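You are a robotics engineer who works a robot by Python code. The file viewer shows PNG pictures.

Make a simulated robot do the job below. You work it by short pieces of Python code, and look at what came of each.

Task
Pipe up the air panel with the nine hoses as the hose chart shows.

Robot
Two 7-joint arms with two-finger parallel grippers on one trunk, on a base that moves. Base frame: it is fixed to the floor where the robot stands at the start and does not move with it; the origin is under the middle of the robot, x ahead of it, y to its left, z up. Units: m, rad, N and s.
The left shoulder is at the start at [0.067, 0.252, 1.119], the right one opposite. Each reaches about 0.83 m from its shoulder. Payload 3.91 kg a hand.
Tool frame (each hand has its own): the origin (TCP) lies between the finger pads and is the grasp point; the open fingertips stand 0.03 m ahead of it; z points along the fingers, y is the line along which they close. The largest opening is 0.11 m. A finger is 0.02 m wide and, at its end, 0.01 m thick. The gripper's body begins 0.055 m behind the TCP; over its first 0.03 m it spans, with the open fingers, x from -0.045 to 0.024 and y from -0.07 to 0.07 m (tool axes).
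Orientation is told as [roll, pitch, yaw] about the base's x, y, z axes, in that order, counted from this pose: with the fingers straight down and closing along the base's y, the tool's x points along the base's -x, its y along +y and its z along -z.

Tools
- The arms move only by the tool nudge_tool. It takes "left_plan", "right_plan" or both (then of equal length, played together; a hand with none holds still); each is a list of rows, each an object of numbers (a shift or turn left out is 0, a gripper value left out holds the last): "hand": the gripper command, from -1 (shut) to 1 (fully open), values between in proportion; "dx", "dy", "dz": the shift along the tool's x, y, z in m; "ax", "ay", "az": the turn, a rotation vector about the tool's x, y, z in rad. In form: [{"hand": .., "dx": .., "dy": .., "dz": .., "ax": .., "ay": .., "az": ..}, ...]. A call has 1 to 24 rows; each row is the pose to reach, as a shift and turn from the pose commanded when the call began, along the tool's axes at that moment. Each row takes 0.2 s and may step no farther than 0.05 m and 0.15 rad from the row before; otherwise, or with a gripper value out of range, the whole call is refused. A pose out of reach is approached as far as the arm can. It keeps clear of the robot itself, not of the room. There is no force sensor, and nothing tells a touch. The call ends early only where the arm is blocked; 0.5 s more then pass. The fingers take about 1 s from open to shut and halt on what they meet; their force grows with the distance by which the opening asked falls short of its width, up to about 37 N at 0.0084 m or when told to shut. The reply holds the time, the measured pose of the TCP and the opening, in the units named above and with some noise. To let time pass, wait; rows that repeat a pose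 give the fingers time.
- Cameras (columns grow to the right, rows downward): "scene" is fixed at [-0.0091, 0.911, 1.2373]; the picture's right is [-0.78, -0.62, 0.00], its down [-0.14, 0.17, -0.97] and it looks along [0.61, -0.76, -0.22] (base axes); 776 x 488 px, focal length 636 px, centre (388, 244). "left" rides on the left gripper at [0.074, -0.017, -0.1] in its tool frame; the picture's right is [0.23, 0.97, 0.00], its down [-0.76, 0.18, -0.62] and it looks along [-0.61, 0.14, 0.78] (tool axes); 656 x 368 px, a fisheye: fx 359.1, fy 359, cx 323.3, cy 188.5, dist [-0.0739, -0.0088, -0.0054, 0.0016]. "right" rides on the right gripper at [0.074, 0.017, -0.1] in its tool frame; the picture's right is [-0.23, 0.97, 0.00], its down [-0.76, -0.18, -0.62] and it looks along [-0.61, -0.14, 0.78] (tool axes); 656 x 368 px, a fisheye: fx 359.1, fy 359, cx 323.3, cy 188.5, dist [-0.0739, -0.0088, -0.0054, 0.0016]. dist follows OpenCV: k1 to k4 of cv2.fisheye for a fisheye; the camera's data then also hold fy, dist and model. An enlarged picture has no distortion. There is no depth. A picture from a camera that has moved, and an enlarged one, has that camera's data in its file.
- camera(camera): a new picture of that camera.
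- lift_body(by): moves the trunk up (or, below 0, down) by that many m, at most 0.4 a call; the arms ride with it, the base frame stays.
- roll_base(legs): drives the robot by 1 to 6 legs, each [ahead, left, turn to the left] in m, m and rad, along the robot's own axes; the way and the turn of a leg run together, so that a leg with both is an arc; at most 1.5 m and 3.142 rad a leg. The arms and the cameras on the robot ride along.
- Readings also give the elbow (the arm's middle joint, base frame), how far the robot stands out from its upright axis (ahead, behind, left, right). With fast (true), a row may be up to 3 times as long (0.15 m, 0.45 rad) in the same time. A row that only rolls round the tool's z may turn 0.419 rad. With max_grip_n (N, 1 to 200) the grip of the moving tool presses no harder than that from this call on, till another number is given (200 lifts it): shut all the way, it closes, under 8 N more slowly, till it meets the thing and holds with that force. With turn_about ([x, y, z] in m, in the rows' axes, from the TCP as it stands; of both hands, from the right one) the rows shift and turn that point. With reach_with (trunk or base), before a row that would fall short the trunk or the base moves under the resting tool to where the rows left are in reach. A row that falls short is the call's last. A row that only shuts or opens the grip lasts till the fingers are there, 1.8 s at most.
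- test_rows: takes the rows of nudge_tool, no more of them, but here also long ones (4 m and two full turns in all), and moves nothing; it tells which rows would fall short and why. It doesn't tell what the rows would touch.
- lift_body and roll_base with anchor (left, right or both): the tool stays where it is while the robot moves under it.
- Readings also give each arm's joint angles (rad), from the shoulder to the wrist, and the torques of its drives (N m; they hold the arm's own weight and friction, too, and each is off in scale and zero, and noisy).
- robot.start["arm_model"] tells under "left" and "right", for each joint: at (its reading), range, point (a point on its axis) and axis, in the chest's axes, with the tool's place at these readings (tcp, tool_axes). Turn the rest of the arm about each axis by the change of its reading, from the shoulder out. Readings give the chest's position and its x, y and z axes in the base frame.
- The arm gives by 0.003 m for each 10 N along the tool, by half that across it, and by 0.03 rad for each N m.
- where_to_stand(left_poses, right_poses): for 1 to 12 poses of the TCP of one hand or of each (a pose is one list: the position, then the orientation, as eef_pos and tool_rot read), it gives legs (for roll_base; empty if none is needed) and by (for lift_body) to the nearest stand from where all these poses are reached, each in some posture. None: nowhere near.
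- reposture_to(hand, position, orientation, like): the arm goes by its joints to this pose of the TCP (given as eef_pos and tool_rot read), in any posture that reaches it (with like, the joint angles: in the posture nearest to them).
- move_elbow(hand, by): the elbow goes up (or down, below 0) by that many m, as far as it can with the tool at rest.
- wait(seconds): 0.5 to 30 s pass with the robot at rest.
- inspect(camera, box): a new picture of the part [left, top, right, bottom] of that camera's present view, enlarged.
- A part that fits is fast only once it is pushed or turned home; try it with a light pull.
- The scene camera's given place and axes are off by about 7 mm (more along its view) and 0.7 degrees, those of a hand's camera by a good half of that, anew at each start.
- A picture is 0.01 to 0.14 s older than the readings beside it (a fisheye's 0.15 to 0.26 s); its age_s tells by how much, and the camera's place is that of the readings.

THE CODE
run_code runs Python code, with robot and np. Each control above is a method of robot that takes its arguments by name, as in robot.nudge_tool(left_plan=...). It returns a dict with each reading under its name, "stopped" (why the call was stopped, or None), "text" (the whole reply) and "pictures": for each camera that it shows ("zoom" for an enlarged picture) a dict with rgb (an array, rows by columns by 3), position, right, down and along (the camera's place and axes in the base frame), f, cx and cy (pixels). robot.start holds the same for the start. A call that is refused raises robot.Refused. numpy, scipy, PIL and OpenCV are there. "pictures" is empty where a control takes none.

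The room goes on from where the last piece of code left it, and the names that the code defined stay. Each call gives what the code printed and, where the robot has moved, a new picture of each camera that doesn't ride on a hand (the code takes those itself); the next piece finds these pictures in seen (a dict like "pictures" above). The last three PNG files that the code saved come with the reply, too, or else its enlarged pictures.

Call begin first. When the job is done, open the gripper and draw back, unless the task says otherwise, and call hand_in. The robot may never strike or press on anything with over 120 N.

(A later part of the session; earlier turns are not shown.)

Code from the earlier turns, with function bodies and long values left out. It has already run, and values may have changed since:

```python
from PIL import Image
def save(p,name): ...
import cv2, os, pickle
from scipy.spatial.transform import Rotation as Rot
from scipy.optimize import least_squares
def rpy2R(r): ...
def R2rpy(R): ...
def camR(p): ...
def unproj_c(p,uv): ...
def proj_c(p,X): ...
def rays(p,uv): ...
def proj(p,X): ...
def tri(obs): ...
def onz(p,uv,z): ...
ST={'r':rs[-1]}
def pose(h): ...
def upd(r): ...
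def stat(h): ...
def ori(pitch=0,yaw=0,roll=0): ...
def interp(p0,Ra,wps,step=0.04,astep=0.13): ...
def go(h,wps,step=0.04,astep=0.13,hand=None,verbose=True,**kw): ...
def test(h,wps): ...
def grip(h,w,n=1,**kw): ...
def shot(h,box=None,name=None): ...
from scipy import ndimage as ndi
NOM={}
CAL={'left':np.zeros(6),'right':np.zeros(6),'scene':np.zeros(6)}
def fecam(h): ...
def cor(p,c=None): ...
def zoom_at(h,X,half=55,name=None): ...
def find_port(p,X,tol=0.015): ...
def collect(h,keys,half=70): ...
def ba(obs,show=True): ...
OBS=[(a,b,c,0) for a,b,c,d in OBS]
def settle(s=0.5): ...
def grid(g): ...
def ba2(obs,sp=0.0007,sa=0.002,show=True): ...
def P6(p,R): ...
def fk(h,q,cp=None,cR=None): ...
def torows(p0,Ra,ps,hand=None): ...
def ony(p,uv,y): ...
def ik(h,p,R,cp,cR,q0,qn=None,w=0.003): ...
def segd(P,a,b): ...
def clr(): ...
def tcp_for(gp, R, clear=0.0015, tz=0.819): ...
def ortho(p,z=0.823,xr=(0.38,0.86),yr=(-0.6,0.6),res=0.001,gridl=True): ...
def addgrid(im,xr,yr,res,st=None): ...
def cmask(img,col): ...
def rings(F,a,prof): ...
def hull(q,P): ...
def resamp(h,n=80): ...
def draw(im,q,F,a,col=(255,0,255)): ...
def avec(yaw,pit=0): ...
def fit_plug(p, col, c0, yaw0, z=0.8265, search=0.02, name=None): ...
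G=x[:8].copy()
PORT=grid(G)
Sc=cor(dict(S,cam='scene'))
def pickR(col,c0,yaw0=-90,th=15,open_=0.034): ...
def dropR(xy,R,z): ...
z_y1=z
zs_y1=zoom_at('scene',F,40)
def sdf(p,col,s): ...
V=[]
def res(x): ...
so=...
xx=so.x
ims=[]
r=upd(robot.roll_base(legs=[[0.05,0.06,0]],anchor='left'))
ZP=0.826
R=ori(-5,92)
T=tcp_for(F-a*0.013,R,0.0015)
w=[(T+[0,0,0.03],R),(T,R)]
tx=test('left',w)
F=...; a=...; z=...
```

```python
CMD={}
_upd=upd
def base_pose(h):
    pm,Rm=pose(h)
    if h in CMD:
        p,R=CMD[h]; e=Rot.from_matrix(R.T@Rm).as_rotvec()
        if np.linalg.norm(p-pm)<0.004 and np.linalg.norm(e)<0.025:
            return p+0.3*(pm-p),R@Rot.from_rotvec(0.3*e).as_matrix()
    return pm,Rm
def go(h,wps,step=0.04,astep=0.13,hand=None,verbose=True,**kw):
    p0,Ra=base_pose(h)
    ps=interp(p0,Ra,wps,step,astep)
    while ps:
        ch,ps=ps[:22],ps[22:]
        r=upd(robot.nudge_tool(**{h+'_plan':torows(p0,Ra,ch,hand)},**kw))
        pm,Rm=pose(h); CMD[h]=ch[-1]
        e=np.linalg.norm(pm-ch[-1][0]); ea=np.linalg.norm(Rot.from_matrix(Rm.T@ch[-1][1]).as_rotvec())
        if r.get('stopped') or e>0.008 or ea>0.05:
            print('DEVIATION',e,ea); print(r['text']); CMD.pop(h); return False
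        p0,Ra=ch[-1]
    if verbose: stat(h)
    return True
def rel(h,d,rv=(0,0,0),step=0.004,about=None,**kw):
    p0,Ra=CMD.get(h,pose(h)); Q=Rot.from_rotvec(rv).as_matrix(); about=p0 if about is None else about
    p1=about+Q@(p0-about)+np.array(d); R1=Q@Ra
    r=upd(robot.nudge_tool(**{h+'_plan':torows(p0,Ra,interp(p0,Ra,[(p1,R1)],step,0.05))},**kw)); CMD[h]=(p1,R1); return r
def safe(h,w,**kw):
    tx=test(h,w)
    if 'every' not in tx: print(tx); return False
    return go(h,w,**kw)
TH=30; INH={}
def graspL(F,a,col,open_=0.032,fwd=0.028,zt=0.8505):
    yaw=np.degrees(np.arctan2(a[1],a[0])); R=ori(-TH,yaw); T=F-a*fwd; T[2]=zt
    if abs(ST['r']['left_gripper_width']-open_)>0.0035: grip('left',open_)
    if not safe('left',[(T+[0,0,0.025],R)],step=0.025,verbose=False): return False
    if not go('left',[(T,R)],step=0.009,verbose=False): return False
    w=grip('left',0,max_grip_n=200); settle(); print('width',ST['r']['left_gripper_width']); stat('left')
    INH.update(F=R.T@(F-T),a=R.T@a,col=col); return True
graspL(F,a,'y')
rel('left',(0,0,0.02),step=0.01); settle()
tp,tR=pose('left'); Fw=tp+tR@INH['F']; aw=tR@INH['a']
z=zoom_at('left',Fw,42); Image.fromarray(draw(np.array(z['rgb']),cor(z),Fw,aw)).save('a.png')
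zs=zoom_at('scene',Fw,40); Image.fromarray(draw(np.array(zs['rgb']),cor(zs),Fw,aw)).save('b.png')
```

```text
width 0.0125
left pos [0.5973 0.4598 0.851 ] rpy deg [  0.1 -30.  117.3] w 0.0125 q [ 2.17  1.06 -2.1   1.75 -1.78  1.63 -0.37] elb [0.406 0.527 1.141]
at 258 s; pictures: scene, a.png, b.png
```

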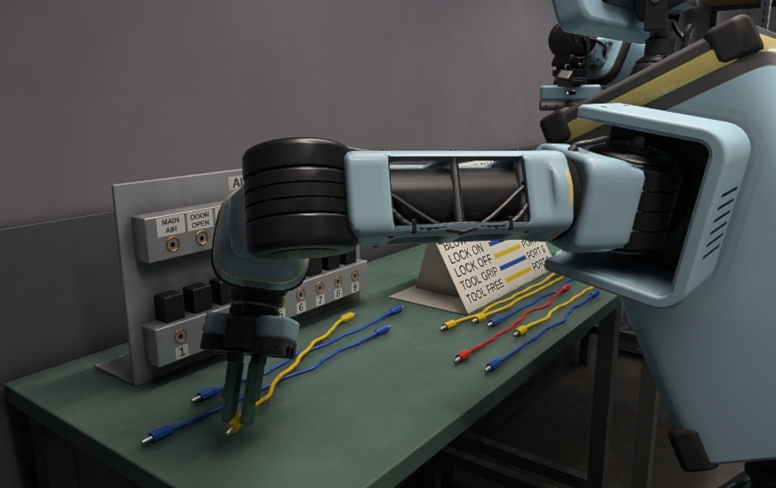

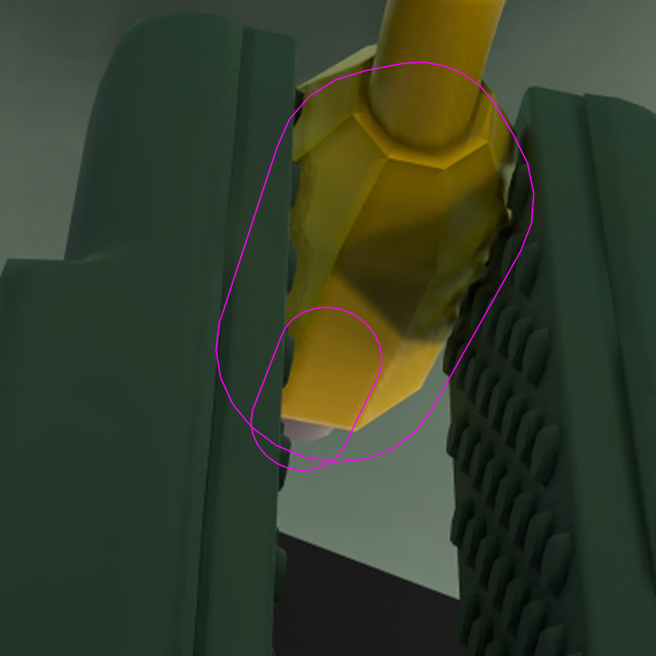

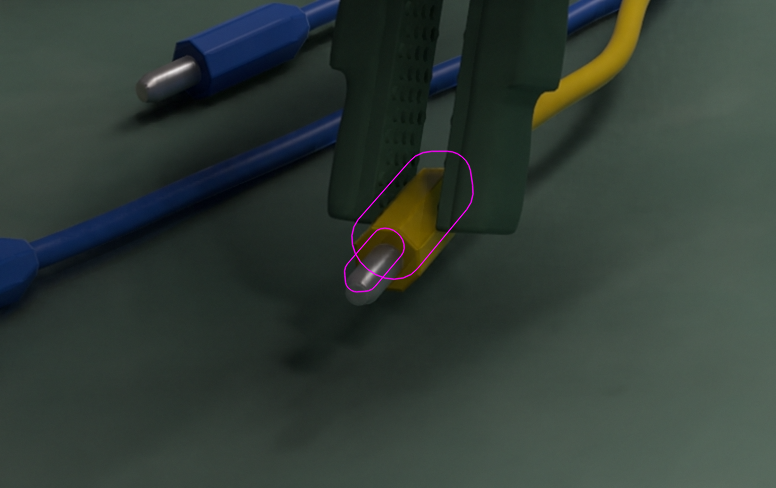

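```python
rel('left',(0,0,-0.02),step=0.007); grip('left',0.026); settle()
print(ST['r']['left_joint torques'])
for i in range(3):
    rel('left',(0,0,-0.001)); settle(); print(pose('left')[0],ST['r']['left_joint torques'])
zs=zoom_at('scene',F,40,'c.png')
grip('left',0); settle(); print(ST['r']['left_gripper_width'],ST['r']['left_joint torques'])
rel('left',(0,0,0.02),step=0.01); settle()
tp,tR=pose('left'); Fw=tp+tR@INH['F']; aw=tR@INH['a']
z=zoom_at('left',Fw,42); Image.fromarray(draw(np.array(z['rgb']),cor(z),Fw,aw)).save('a.png')
zs=zoom_at('scene',Fw,40); Image.fromarray(draw(np.array(zs['rgb']),cor(zs),Fw,aw)).save('b.png')
```

```text
[8.9, 0.26, 8.77, -2.21, 0.05, 0.57, 0.12]
[0.599  0.4602 0.8507] [8.58, -1.07, 7.9, -2.31, 0.14, 0.41, 0.03]
[0.5991 0.4602 0.8507] [7.84, -0.56, 7.18, -1.91, 0.26, 0.15, 0.18]
[0.5991 0.4602 0.8507] [7.03, -0.88, 7.16, -2.17, 0.33, -0.03, 0.1]
0.0125 [8.15, 0.2, 7.31, -3.23, -0.32, -0.41, 0.1]
at 265 s; pictures: scene, c.png, a.png, b.png
```

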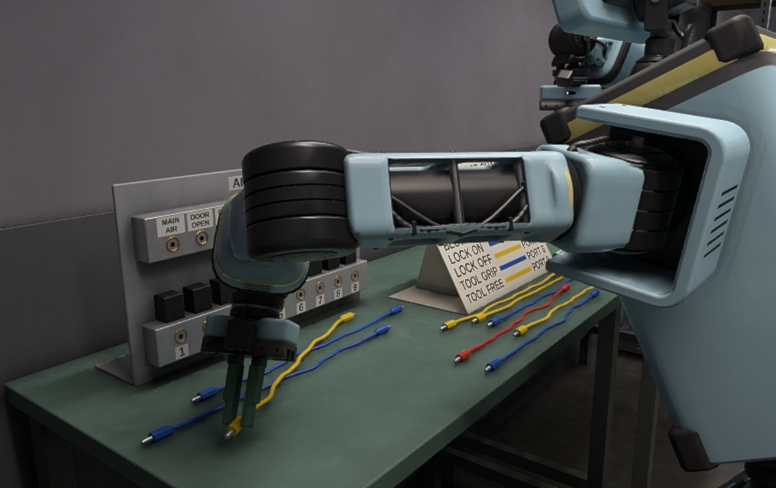

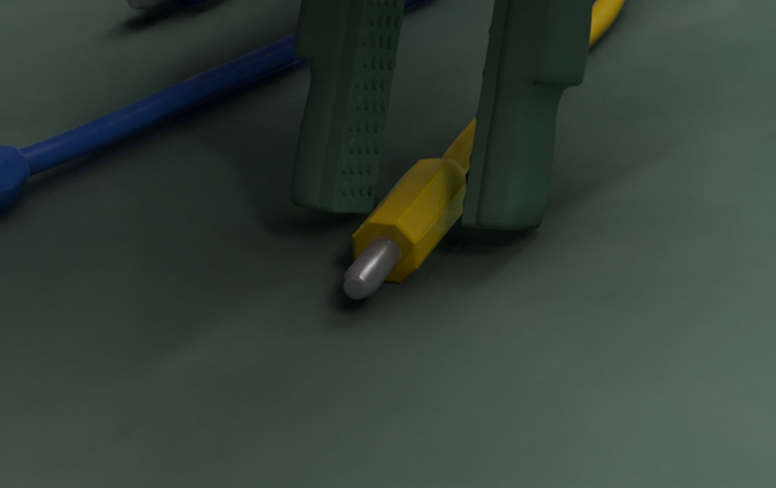

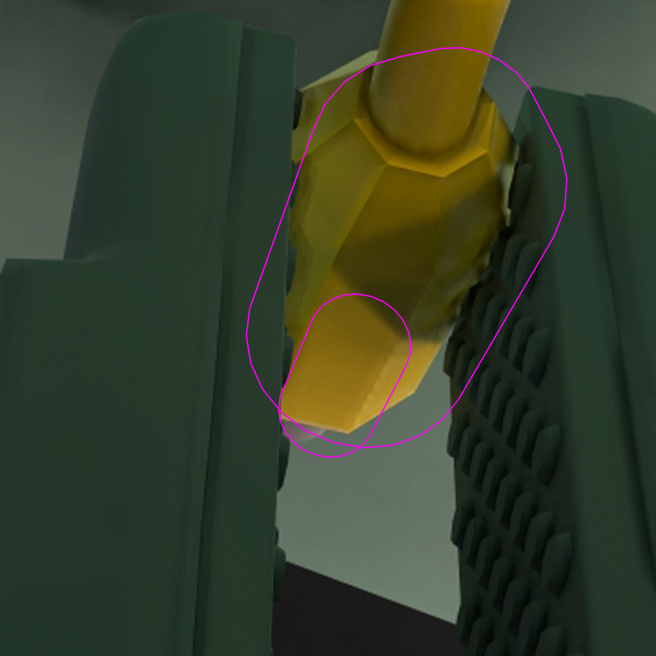

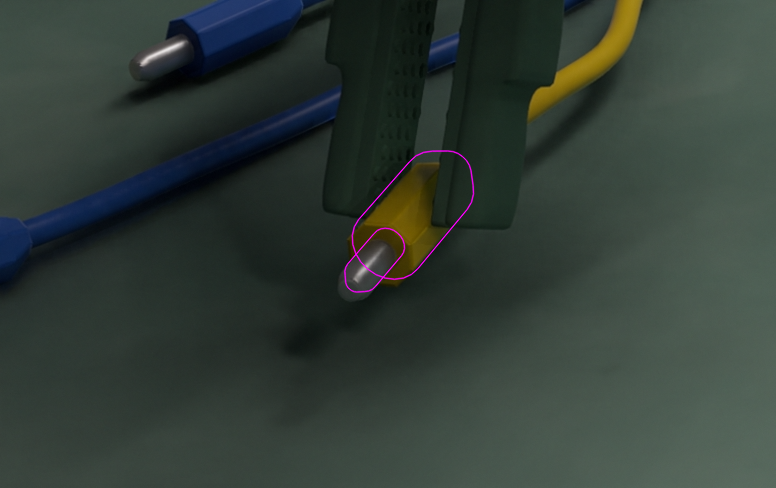

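```python
for h in('left','right'):
    Rs=Rot.from_matrix([o[0]['tR'].T@camR(o[0]) for o in OBS if o[0]['cam']==h]).mean().as_matrix(); NOM[h]=(NOM[h][0],Rs)
def camT(h): return NOM[h][0]+CAL[h][:3],Rot.from_rotvec(CAL[h][3:]).as_matrix()@NOM[h][1]
def incam(p,tp,tR):
    cp,cR_=camT(p['cam']); C=tR@cR_; q=dict(p); q.update(position=tp+tR@cp,right=C[:,0],down=C[:,1],along=C[:,2]); return q
print(camT('left'))
w=[((0.60,0.44,0.95),ori(-30,115)),((0.61,0.38,1.1),ori(-30,105)),((0.61,0.32,1.24),ori(-30,90)),((0.60,0.28,1.31),ori(-30,70)),((0.56,0.23,1.31),ori(-30,45))]
if safe('left',w,step=0.02,astep=0.06):
    settle(4); pl=shot('left',name='l.png')
```

```text
(array([ 0.0775, -0.0182, -0.1002]), array([[ 0.2279, -0.7583, -0.6108],
       [ 0.9737,  0.1736,  0.1477],
       [-0.006 , -0.6284,  0.7779]]))
left hand would fall short: row 3, 4, 5 (row 3: joint 1, 6 at its end (1 is at the shoulder); short by 0.032 m and 0.052 rad; another posture of the arm reaches the last pose; with reach_with the robot looks for a place from which the rows are in reach)
at 265 s; pictures: scene
```

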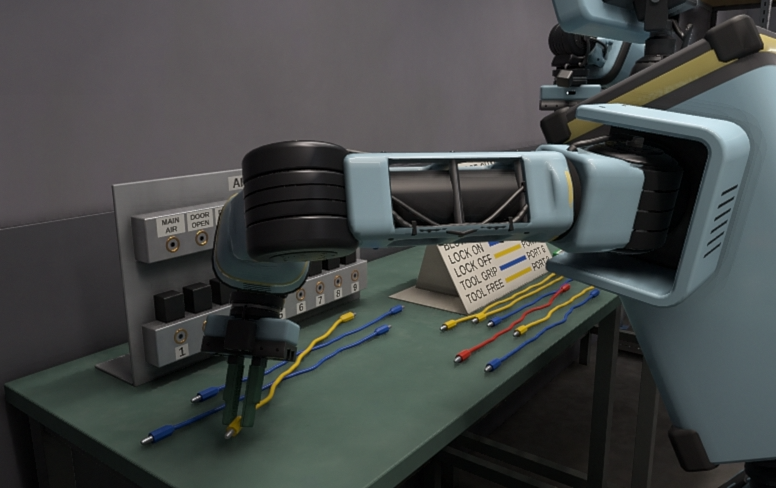

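```python
def base_to(x,y,anchor=None):
    b=ST['r']['robot x, y, heading']; c,s=np.cos(b[2]),np.sin(b[2]); dx,dy=x-b[0],y-b[1]
    kw={'anchor':anchor} if anchor else {}
    r=upd(robot.roll_base(legs=[[float(c*dx+s*dy),float(-s*dx+c*dy),float(-b[2])]],**kw)); CMD.clear(); print('base',r['robot x, y, heading'])
base_to(0.07,0.02,'left')
for w in ([((0.60,0.44,0.95),ori(-30,110)),((0.61,0.38,1.1),ori(-35,80)),((0.61,0.32,1.24),ori(-40,55)),((0.60,0.28,1.32),ori(-45,45)),((0.54,0.23,1.32),ori(-45,45))],
          [((0.60,0.44,0.95),ori(-30,110)),((0.61,0.38,1.1),ori(-35,70)),((0.61,0.32,1.24),ori(-50,40)),((0.60,0.28,1.33),ori(-55,30)),((0.54,0.21,1.33),ori(-55,30))]):
    print(test('left',w))
```

```text
base [0.0655, 0.019, 0.002]
every row is in reach
every row is in reach
at 268 s; pictures: scene
```

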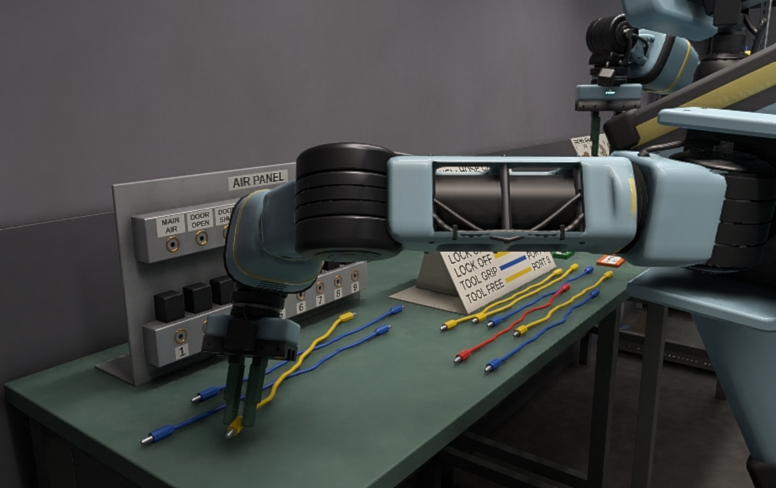

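```python
w=[((0.60,0.44,0.95),ori(-30,110)),((0.61,0.38,1.1),ori(-35,85)),((0.62,0.32,1.24),ori(-40,60)),((0.62,0.28,1.32),ori(-42,48)),((0.54,0.23,1.32),ori(-42,45))]
go('left',w[:4],step=0.02,astep=0.06); go('left',w[4:],step=0.008); settle(5)
pl=shot('left',name='l.png')
```

```text
left pos [0.6192 0.2795 1.3206] rpy deg [  0.1 -42.2  48. ] w 0.0124 q [ 2.87  0.49 -1.79  1.41 -1.66  1.92 -1.63] elb [0.344 0.403 1.353]
left pos [0.5404 0.2284 1.3197] rpy deg [ -0.1 -42.1  45. ] w 0.0124 q [ 2.95  0.51 -1.71  1.67 -1.5   2.01 -1.42] elb [0.324 0.403 1.369]
at 282 s; pictures: scene, l.png
```

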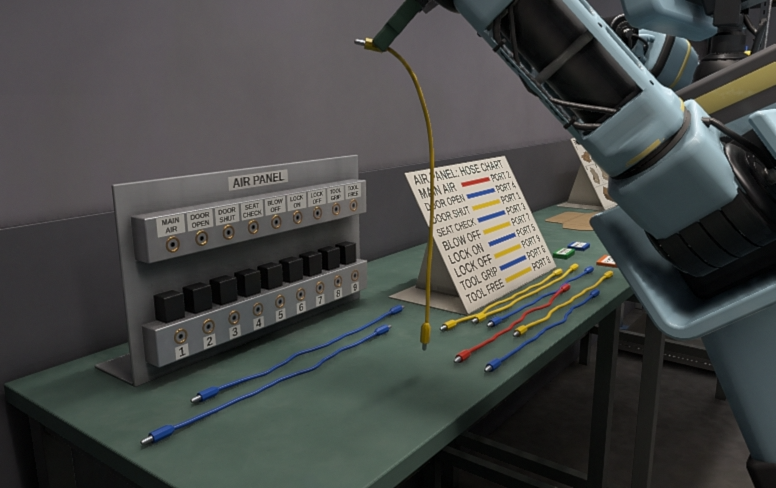

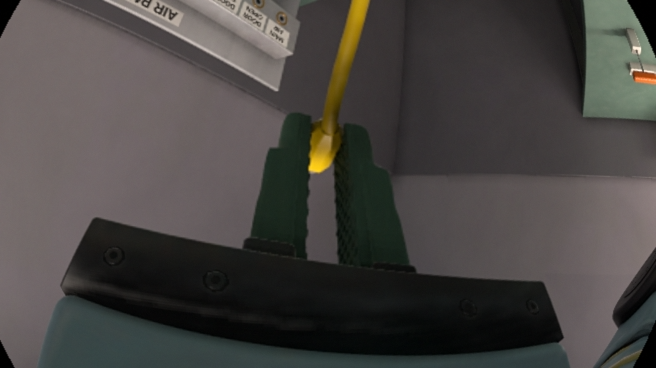

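```python
print(onz(Sc,(424,349),0.865),onz(Sc,(424,349),0.855),onz(Sc,(405,382),0.818))
tp,tR=base_pose('left'); INH['F']=INH['F']+ori(-30).T@np.array([0,0,-0.002])
Fw=tp+tR@INH['F']; aw=tR@INH['a']
z=zoom_at('left',Fw,42); im1=draw(np.array(z['rgb']),incam(z,tp,tR),Fw,aw)
zs=zoom_at('scene',Fw,30); im2=draw(np.array(zs['rgb']),cor(zs),Fw,aw)
Image.fromarray(im1).save('a.png'); Image.fromarray(im2).save('b.png')
```

```text
[[0.5164 0.1841 0.865 ]] [[0.5304 0.1646 0.855 ]] [[0.5305 0.2125 0.818 ]]
at 286 s; pictures: a.png, b.png
```

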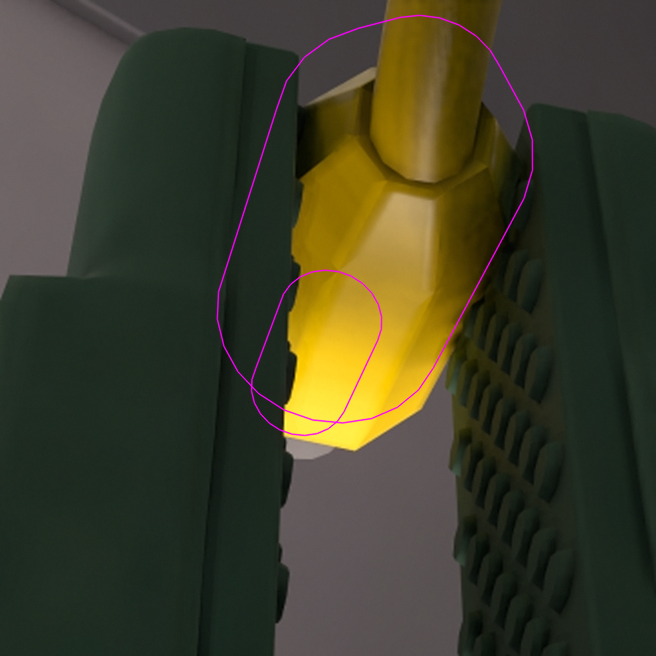

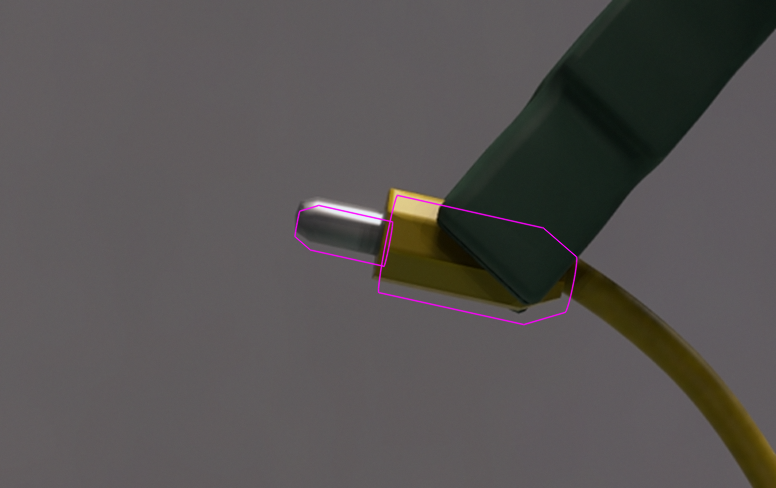

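```python
INH['F']=INH['F']-ori(-30).T@np.array([0,0,-0.002])
YAW=np.degrees(G[3]); AX=avec(G[3]); EY=np.array([-AX[1],AX[0],0]); EZ=np.array([0,0,1.])
def pre_pose(k,gap):
    R=ori(-TH,YAW); return PORT[k]-AX*(0.0148+gap)-R@INH['F'],R
w1=[((0.475,0.19,1.295),ori(-45,42))]
T,R=pre_pose('L1',0.04)
w2=[((0.49,0.21,1.255),ori(-42,42)),((0.57,0.30,1.13),ori(-36,40)),((0.65,0.38,1.0),ori(-32,25)),(T,R)]
tx=test('left',w1+w2); print(tx)
if 'every' in tx:
    go('left',w1,step=0.008); settle(3); go('left',w2,step=0.018,astep=0.06); settle()
    pl=shot('left',name='l.png')
    zs=zoom_at('scene',PORT['L1']-0.02*AX,40,'b.png')
```

```text
left hand would fall short: row 1 (row 1: joint 1, 6 at its end (1 is at the shoulder); short by 0.067 m and 0.052 rad; another posture of the arm reaches the last pose; with reach_with the robot looks for a place from which the rows are in reach)
at 288 s; pictures: scene
```

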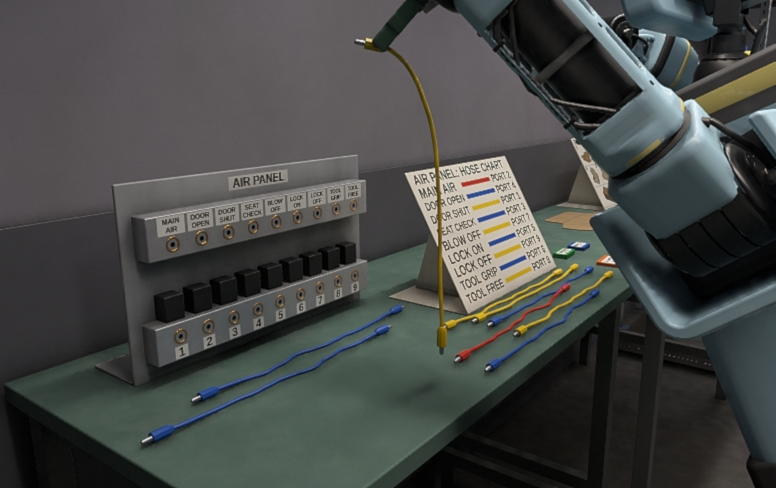

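```python
def low_end(col,box):
    p=shot('scene'); m=cmask(p['rgb'],col); sub=np.zeros_like(m); sub[box[1]:box[3],box[0]:box[2]]=m[box[1]:box[3],box[0]:box[2]]
    ys,xs=np.where(sub); y=ys.max(); return xs[ys>y-6].mean(),y
out=[]
for i in range(10):
    settle(0.5); out.append(low_end('y',(395,322,440,370)))
print(np.array(out).round(0).T)
```

```text
[[438. 438. 438. 438. 438. 438. 438. 438. 438. 438.]
 [346. 346. 346. 346. 346. 346. 346. 346. 346. 346.]]
at 293 s; pictures: scene
```

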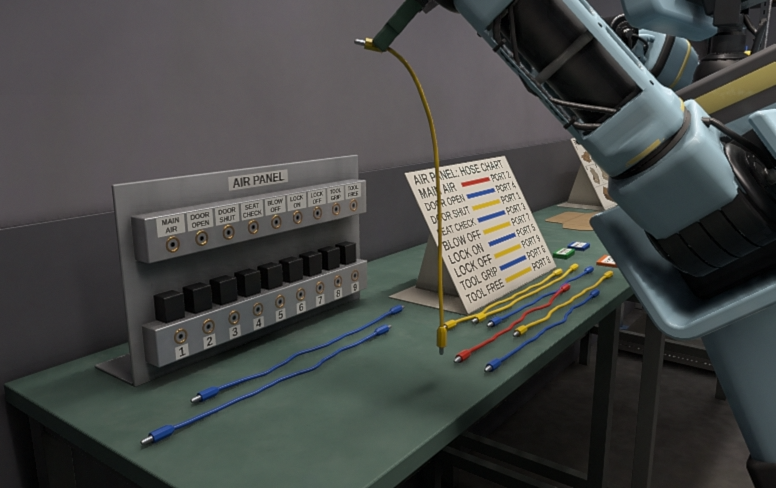

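```python
print(onz(Sc,(441,355),0.862))
go('left',[((0.545,0.19,1.30),ori(-42,45))],step=0.005)
base_to(0.015,0.02); stat('left'); settle(6)
p,_=pose('left')
w2=[(p+[0.012,0.015,-0.04],ori(-42,43)),((0.575,0.30,1.13),ori(-36,40)),((0.65,0.38,1.0),ori(-32,25)),(T,R)]
tx=test('left',w2); print(tx)
if 'every' in tx:
    go('left',w2,step=0.018,astep=0.06); settle()
    pl=shot('left',name='l.png')
    zs=zoom_at('scene',PORT['L1']-0.02*AX,40,'b.png')
```

```text
[[0.4876 0.1812 0.862 ]]
left pos [0.5447 0.1895 1.3005] rpy deg [ -0.1 -41.9  45.1] w 0.0124 q [ 2.91  0.42 -1.7   1.65 -1.48  2.   -1.33] elb [0.34  0.378 1.369]
base [0.0202, 0.0175, 0.006]
left pos [0.4976 0.1895 1.2998] rpy deg [  0.1 -42.   44.8] w 0.0124 q [ 2.91  0.42 -1.7   1.65 -1.48  2.   -1.33] elb [0.291 0.378 1.371]
every row is in reach
left pos [0.7125 0.4126 0.913 ] rpy deg [ -0.1 -30.4   1.9] w 0.0124 q [ 2.12  0.82 -1.9   1.23 -1.7   0.86 -2.59] elb [0.33  0.496 1.147]
at 310 s; pictures: scene, l.png, b.png
```

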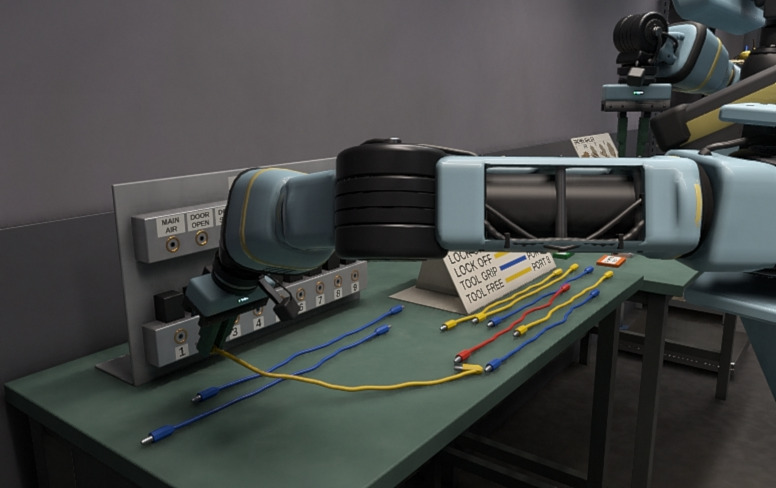

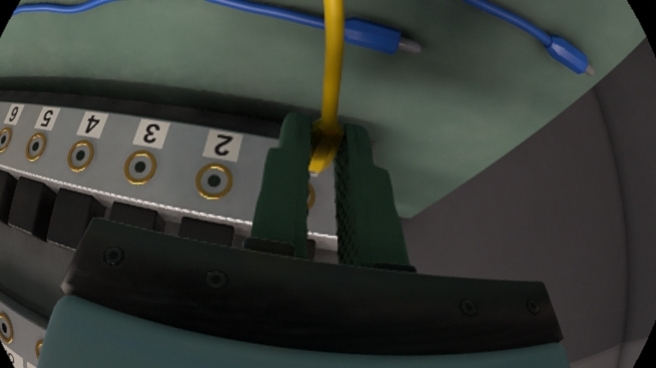

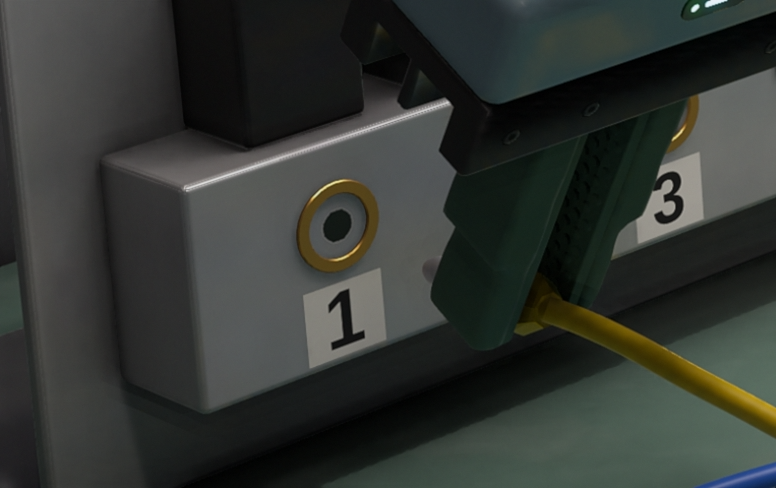

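```python
def pnp(h='left',keys=None,half=60,verbose=True):
    cam=cor(fecam(h)); obs=[]; got=[]
    cand=[]
    for k,X in PORT.items():
        if k in USED: continue
        uv=proj(cam,X)[0]
        if 25<uv[0]<630 and 15<uv[1]<(205+0.1*uv[0] if h=='left' else 270-0.1*uv[0]): cand.append((np.linalg.norm(X-cam['position']),k))
    for _,k in sorted(cand)[:7]:
        if k in got: continue
        z=zoom_at(h,PORT[k],half)
        for kk,X in PORT.items():
            if kk in got or kk in USED: continue
            uv=find_port(z,X,0.006)
            if uv is not None: obs.append((z,kk,uv)); got.append(kk)
    q=cor(obs[0][0]) if obs else cor(shot(h)); cp,cR_=camT(h)
    R1=camR(q)@cR_.T; p1=q['position']-R1@cp; p2,R2=pose(h)
    p0=(p1+p2)/2; Ra=Rot.from_matrix([R1,R2]).mean().as_matrix()
    def f(x):
        tp=p0+x[:3]; tR=Rot.from_rotvec(x[3:]).as_matrix()@Ra; res=[]
        for z,k,uv in obs: res+=list((proj(incam(z,tp,tR),PORT[k])[0]-uv)/z['f']/0.0003)
        return np.r_[res,x[:3]/0.001,x[3:]/0.003]
    s=least_squares(f,np.zeros(6),x_scale=0.001,loss='soft_l1',f_scale=2); x=s.x
    if verbose: print('pnp',got,'corr mm',(x[:3]*1000).round(1),'mrad',(x[3:]*1000).round(1),'rms mrad %.2f'%(0.3*np.sqrt(np.mean(s.fun[:-6]**2)) if obs else -1))
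    return p0+x[:3],Rot.from_rotvec(x[3:]).as_matrix()@Ra
USED=set()
def tiperr(k,tp,tR):
    a=tR@INH['a']; tip=tp+tR@INH['F']+a*0.0148; d=tip-PORT[k]
    e=np.array([d@AX,d@EY,d@EZ]); ang_=np.array([a@EY,a@EZ])
    print('tip rel port mm (along,left,up)',(e*1000).round(2),'dir deg (left,up)',np.degrees(ang_).round(2)); return e,ang_
def crop(im,c,hw,hh,scale=1):
    im=cv2.copyMakeBorder(im,400,400,400,400,cv2.BORDER_CONSTANT); c=np.round(c).astype(int)+400
    return cv2.resize(im[c[1]-hh:c[1]+hh,c[0]-hw:c[0]+hw],None,fx=scale,fy=scale,interpolation=cv2.INTER_CUBIC)
def both(tp,tR,name='a.png',ov=True):
    Fw=tp+tR@INH['F']; aw=tR@INH['a']
    z=zoom_at('left',Fw,50); q=incam(z,tp,tR); im1=np.array(z['rgb'])
    if ov: draw(im1,q,Fw,aw)
    zs=zoom_at('scene',Fw,40); qs=cor(zs); im2=crop(np.array(zs['rgb']),proj(qs,Fw)[0],120,125,2); c=np.round(proj(qs,Fw)[0])
    q2=dict(qs,f=qs['f']*2,cx=(qs['cx']-c[0]+120)*2,cy=(qs['cy']-c[1]+125)*2)
    if ov: draw(im2,q2,Fw,aw)
    Image.fromarray(np.hstack([crop(im1,proj(q,Fw-0.008*aw)[0],200,250),im2])).save(name); return z,zs
tp,tR=pnp(); e,an=tiperr('L1',tp,tR); z,zs=both(tp,tR)
```

```text
pnp ['L2', 'L3', 'L4', 'L5'] corr mm [ 0.1  0.  -0.4] mrad [-0.3  0.3  1.6] rms mrad 0.11
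tip rel port mm (along,left,up) [-39.65   1.42  -0.4 ] dir deg (left,up) [0.31 0.27]
at 310 s; pictures: a.png
```

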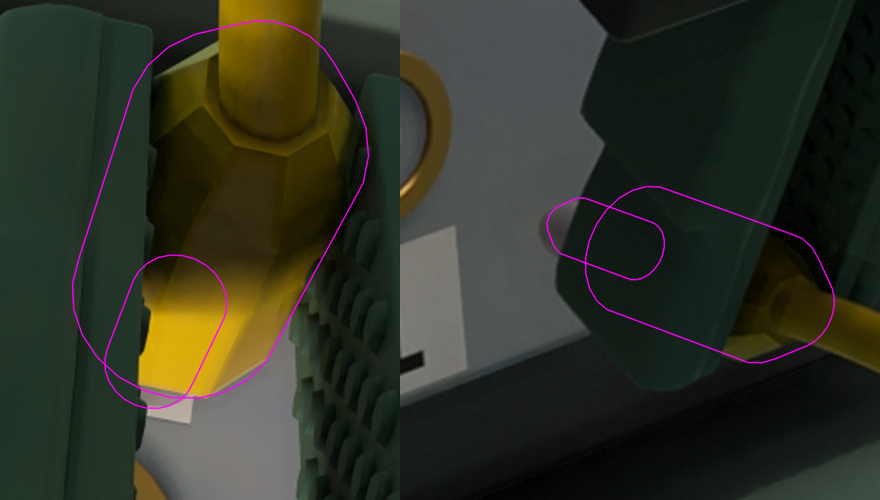

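```python
INH['F']=INH['F']+ori(-30).T@np.array([0.0005,0,-0.0004])
def correct(k,tp,tR,gap,step=0.006):
    e,an=tiperr(k,tp,tR)
    rv=-an[0]*EZ+an[1]*EY
    if np.linalg.norm(rv)<0.01: rv=rv*0
    p0,Ra=CMD.get('left',pose('left')); tip=p0+Ra@(INH['F']+INH['a']*0.0148)
    rel('left',(-gap-e[0])*AX-e[1]*EY-e[2]*EZ,rv,step=step,about=tip); settle(0.6)
correct('L1',tp,tR,0.006)
tp,tR=pnp(); e,an=tiperr('L1',tp,tR); z,zs=both(tp,tR); print(ST['r']['left_joint torques'])
```

```text
tip rel port mm (along,left,up) [-39.15   1.42  -0.79] dir deg (left,up) [0.31 0.27]
pnp ['L2', 'L3', 'L4', 'L5'] corr mm [ 1.5 -0.5 -0.2] mrad [ 1.8 -0.2 -4.8] rms mrad 2.35
tip rel port mm (along,left,up) [-4.41 -1.12  0.52] dir deg (left,up) [-0.02  0.24]
[15.24, 0.94, 9.95, -3.5, -0.26, -0.16, 0.1]
at 313 s; pictures: scene, a.png
```

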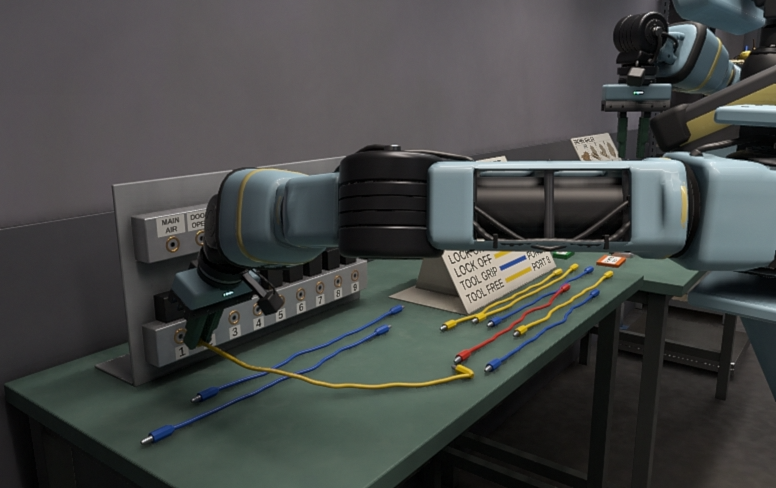

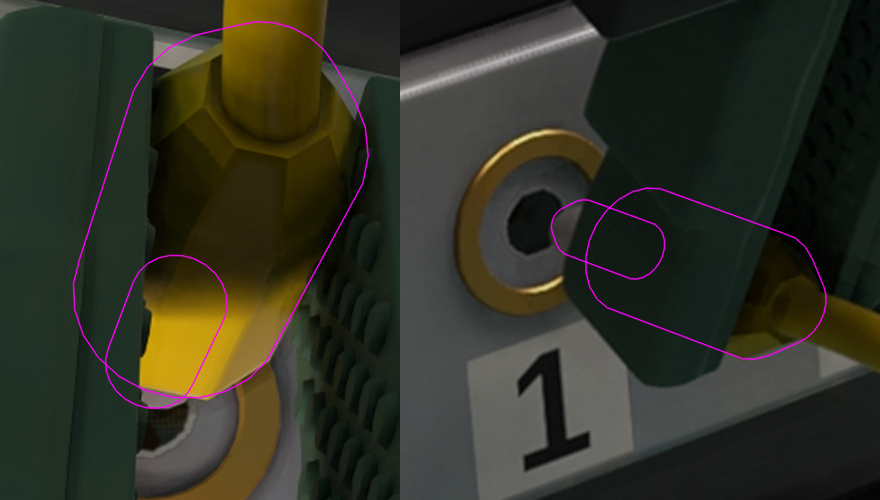

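```python
ims=[]
for k in ['L2','L3','L4','L5']:
    z=zoom_at('left',PORT[k],60); uv=find_port(z,PORT[k],0.006); pu=proj(incam(z,tp,tR),PORT[k])[0]; print(k,uv,pu,z['f'])
    im=np.array(z['rgb']); 
    if uv is not None: cv2.drawMarker(im,tuple(np.round(uv-.5).astype(int)),(0,255,0),0,8)
    ims.append(crop(im,pu,150,150))
Image.fromarray(np.hstack(ims)).save('a.png')
tp,tR=pnp(); e,an=tiperr('L1',tp,tR)
```

```text
L2 [366.5678 339.5044] [365.7698 347.9238] 1640.5
L3 [395.331  366.9939] [397.0999 365.2303] 1142.7
L4 [442.8686 385.0327] [442.8214 384.5066] 664.7
L5 [247.5981 366.323 ] [247.5271 366.7216] 611.8
pnp ['L2', 'L3', 'L4', 'L5'] corr mm [ 1.6 -0.5 -0.2] mrad [ 1.8 -0.2 -4.9] rms mrad 2.11
tip rel port mm (along,left,up) [-4.36 -1.14  0.5 ] dir deg (left,up) [-0.03  0.24]
at 313 s; pictures: a.png
```

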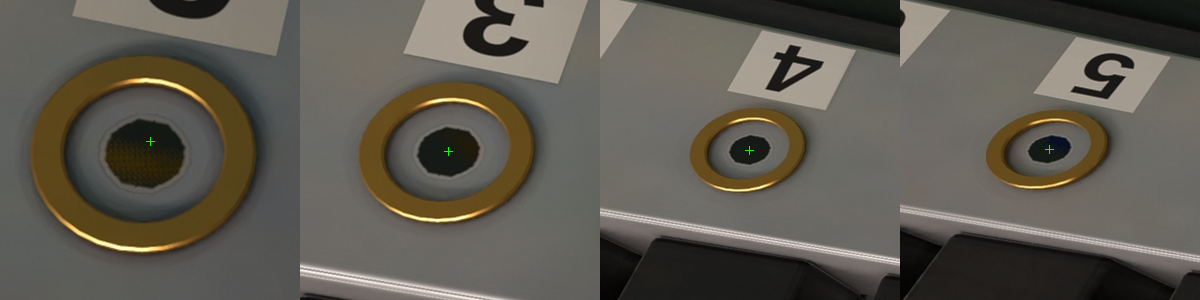

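```python
def find_port(p,X,tol=0.006):
    q=cor(p); uv=proj(q,X)[0]; dist=(X-q['position'])@q['along']; s=q['f']/dist
    img=np.asarray(p['rgb']).astype(float); H,W=img.shape[:2]
    rr=int(s*(0.014+tol))
    if not(0.011*s<uv[0]<W-0.011*s and 0.011*s<uv[1]<H-0.011*s): return None
    x0,y0=max(0,int(uv[0])-rr),max(0,int(uv[1])-rr)
    c=ndi.gaussian_filter(img[y0:int(uv[1])+rr,x0:int(uv[0])+rr],(0.7,0.7,0)); g=c.min(2)
    # sample on the panel face, 0.1 mm a pixel
    t=np.arange(-0.014,0.01401,0.0001); A,B=np.meshgrid(t,t); ey=np.array([-np.sin(G[3]),np.cos(G[3]),0])
    pu=proj(q,X+A.ravel()[:,None]*ey+B.ravel()[:,None]*np.array([0,0,1.]))-[x0+.5,y0+.5]
    gi=ndi.map_coordinates(g,[pu[:,1],pu[:,0]],order=1,mode='nearest').reshape(A.shape).astype(np.float32)
    k=np.arange(-58,59); r=np.hypot(*np.meshgrid(k,k)); K=(r<36)*(-1./(r<36).sum())+((r>44)&(r<56))/((r>44)&(r<56)).sum()
    sc=cv2.filter2D(gi,-1,K.astype(np.float32)); sc[np.hypot(A,B)>tol]=-1e9
    iy,ix=np.unravel_index(np.argmax(sc),sc.shape)
    if sc[iy,ix]<12: return None
    cx,cy=float(ix),float(iy); th=np.linspace(0,2*np.pi,60,endpoint=False); rs=np.arange(25,54,0.5)
    for it in range(2):
        pr_=ndi.map_coordinates(gi,[cy+np.sin(th)[:,None]*rs,cx+np.cos(th)[:,None]*rs],order=1)
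        d=ndi.gaussian_filter1d(pr_,2,axis=1,order=1); j=d.argmax(1); re=rs[j]; ok=(pr_[:,-6:].mean(1)-pr_[:,:6].mean(1))>8
        if ok.mean()<0.85: return None
        M=np.c_[np.cos(th),np.sin(th),np.ones(60)]; so=least_squares(lambda x:(M@x-re)[ok],[0,0,40],loss='soft_l1',f_scale=1)
        cx+=so.x[0]; cy+=so.x[1]
    if not(33<so.x[2]<45) or np.percentile(np.abs(so.fun),85)>2.5: return None
    return proj(q,X+(cx*0.0001-0.014)*ey+(cy*0.0001-0.014)*np.array([0,0,1.]))[0]
tp,tR=pnp(); e,an=tiperr('L1',tp,tR); z,zs=both(tp,tR)
print(find_port(zs,PORT['L1']),proj(cor(zs),PORT['L1']))
```

```text
pnp ['L2', 'L3', 'L4', 'L5'] corr mm [-0.2 -0.1 -0.1] mrad [0.3 0.1 1.3] rms mrad 0.11
tip rel port mm (along,left,up) [-6.2  -0.51  0.59] dir deg (left,up) [0.33 0.22]
[332.9134 227.5457] [[333.2746 227.4786]]
at 313 s; pictures: a.png
```

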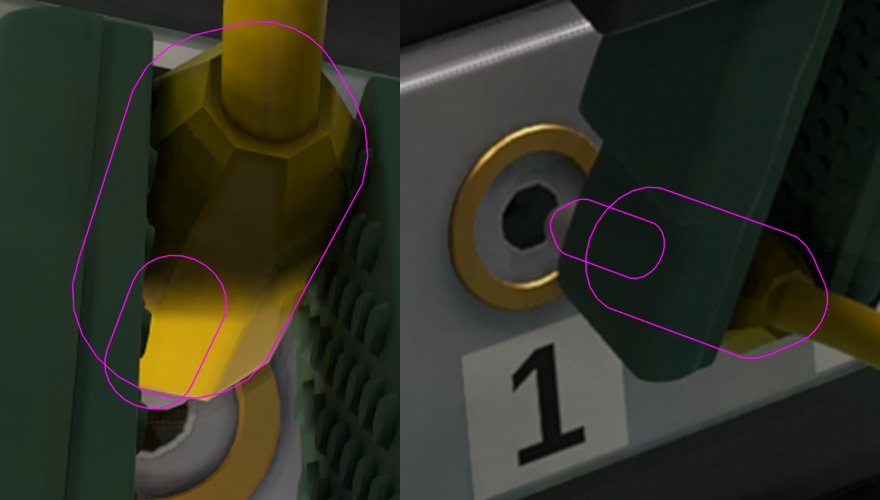

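```python
def tau(h='left',n=3): 
    return np.mean([upd(robot.wait(seconds=0.5))[h+'_joint torques'] for _ in range(n)],axis=0)
def force(dt,h='left'):
    q=np.array(ST['r'][h+'_joint angles']); p0,Ra,_=fk(h,q); pt=Ra.T@(Ra@INH['F']); J=[]
    for i in range(7):
        dq=q.copy(); dq[i]+=1e-5; p1,Rb,_=fk(h,dq); J.append(((p1+Rb@pt)-(p0+Ra@pt))/1e-5)
    J=np.array(J); W=1/np.array([.3,.3,.25,.2,.08,.08,.08])
    Fv=np.linalg.lstsq(J*W[:,None],dt*W,rcond=None)[0]; return np.array([Fv@AX,Fv@EY,Fv@EZ])
rel('left',0.003*AX+0.0005*EY-0.0001*EZ); t0=tau()
tp,tR=pnp(verbose=False); tiperr('L1',tp,tR)
for d in (0.004,0.004,0.004,0.003):
    rel('left',d*AX,step=0.002); Fo=force(tau(n=2)-t0)
    tp,tR=pnp(verbose=False); e,an=tiperr('L1',tp,tR); print('   force',Fo.round(1))
    if Fo[0]>15: break
z,zs=both(tp,tR)
```

```text
tip rel port mm (along,left,up) [-3.16  0.56  0.59] dir deg (left,up) [0.33 0.24]
tip rel port mm (along,left,up) [0.42 0.28 0.64] dir deg (left,up) [0.36 0.27]
   force [-0.1 -0.2  0.3]
tip rel port mm (along,left,up) [ 4.13 -0.36  0.11] dir deg (left,up) [ 0.07 -0.17]
   force [2.4 1.5 0.2]
tip rel port mm (along,left,up) [ 7.76 -0.39  0.06] dir deg (left,up) [ 0.09 -0.25]
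   force [3.9 1.4 0.2]
tip rel port mm (along,left,up) [ 8.57 -0.39  0.05] dir deg (left,up) [ 0.02 -0.43]
   force [6.1 1.4 0.4]
at 321 s; pictures: scene, a.png
```

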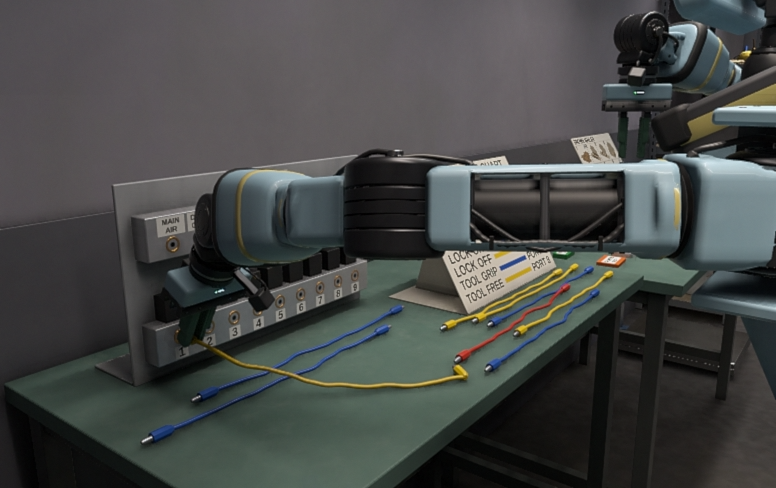

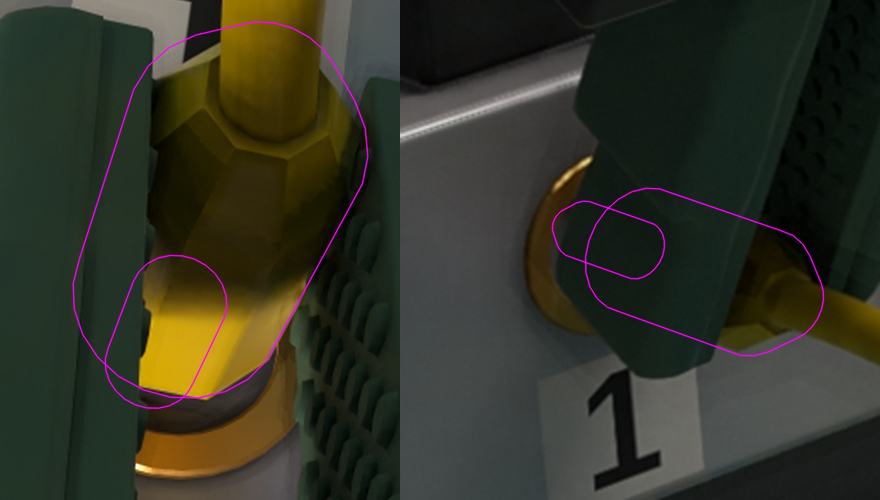

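```python
for i in range(7):
    r=rel('left',0.002*AX,step=0.002); Fo=force(tau(n=2)-t0)
    tp,tR=pnp(verbose=False); e,an=tiperr('L1',tp,tR); print('   force',Fo.round(1),ST['r']['left_gripper_width'])
    if Fo[0]>28 or e[0]>0.0143 or r['stopped']: break
z,zs=both(tp,tR)
```

```text
tip rel port mm (along,left,up) [ 9.55 -0.33  0.11] dir deg (left,up) [ 0.1  -0.72]
   force [9.3 1.7 0.2] 0.0124
tip rel port mm (along,left,up) [12.16 -0.37  0.03] dir deg (left,up) [ 0.09 -0.5 ]
   force [ 7.9  1.5 -0.3] 0.0124
tip rel port mm (along,left,up) [13.75 -0.26  0.13] dir deg (left,up) [ 0.08 -0.52]
   force [7.5 1.1 0.5] 0.0124
tip rel port mm (along,left,up) [13.8  -0.26  0.08] dir deg (left,up) [ 0.07 -0.71]
   force [11.6  2.3 -0.1] 0.0124
tip rel port mm (along,left,up) [13.82 -0.26  0.04] dir deg (left,up) [-0.   -0.98]
   force [16.4  2.5 -0.4] 0.0124
tip rel port mm (along,left,up) [13.98 -0.34 -0.12] dir deg (left,up) [-0.16 -1.3 ]
   force [19.9  2.   0. ] 0.0124
tip rel port mm (along,left,up) [14.03 -0.32 -0.35] dir deg (left,up) [-0.19 -1.72]
   force [24.9  2.4  0.4] 0.0124
at 332 s; pictures: scene, a.png
```

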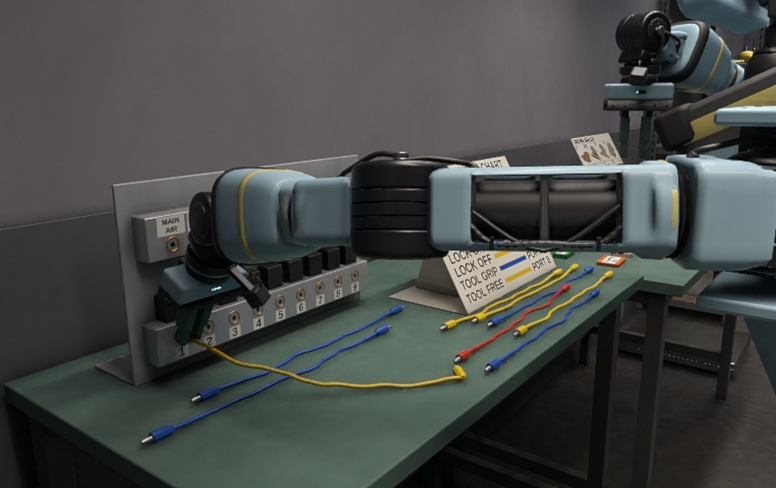

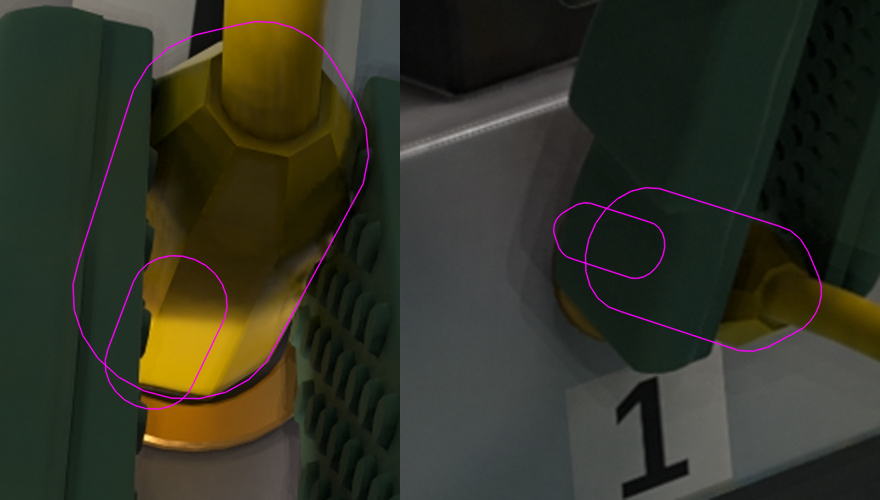

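```python
rel('left',-0.009*AX,step=0.003); Fo=force(tau(n=2)-t0); tp,tR=pnp(verbose=False); tiperr('L1',tp,tR); print('   force',Fo.round(1))
for i in range(4):
    rel('left',-0.0012*AX,step=0.002); Fo=force(tau(n=2)-t0)
    tp,tR=pnp(verbose=False); e,an=tiperr('L1',tp,tR); print('   force',Fo.round(1))
    if Fo[0]<-4 or e[0]<0.0128: break
```

```text
tip rel port mm (along,left,up) [14.2  -0.36 -0.26] dir deg (left,up) [-0.19 -0.45]
   force [ 6.7  1.4 -0.1]
tip rel port mm (along,left,up) [14.13 -0.35 -0.26] dir deg (left,up) [-0.13 -0.38]
   force [ 5.   1.2 -0.5]
tip rel port mm (along,left,up) [14.04 -0.3  -0.14] dir deg (left,up) [-0.1  -0.12]
   force [2.4 1.1 0.1]
tip rel port mm (along,left,up) [14.04 -0.3  -0.13] dir deg (left,up) [-0.13 -0.08]
   force [-1.4  1.5  2.1]
tip rel port mm (along,left,up) [14.18 -0.36 -0.19] dir deg (left,up) [-0.13  0.11]
   force [-4.   1.1  3. ]
at 339 s; pictures: scene, 681_zoom.png, 682_zoom.png, 683_zoom.png
```

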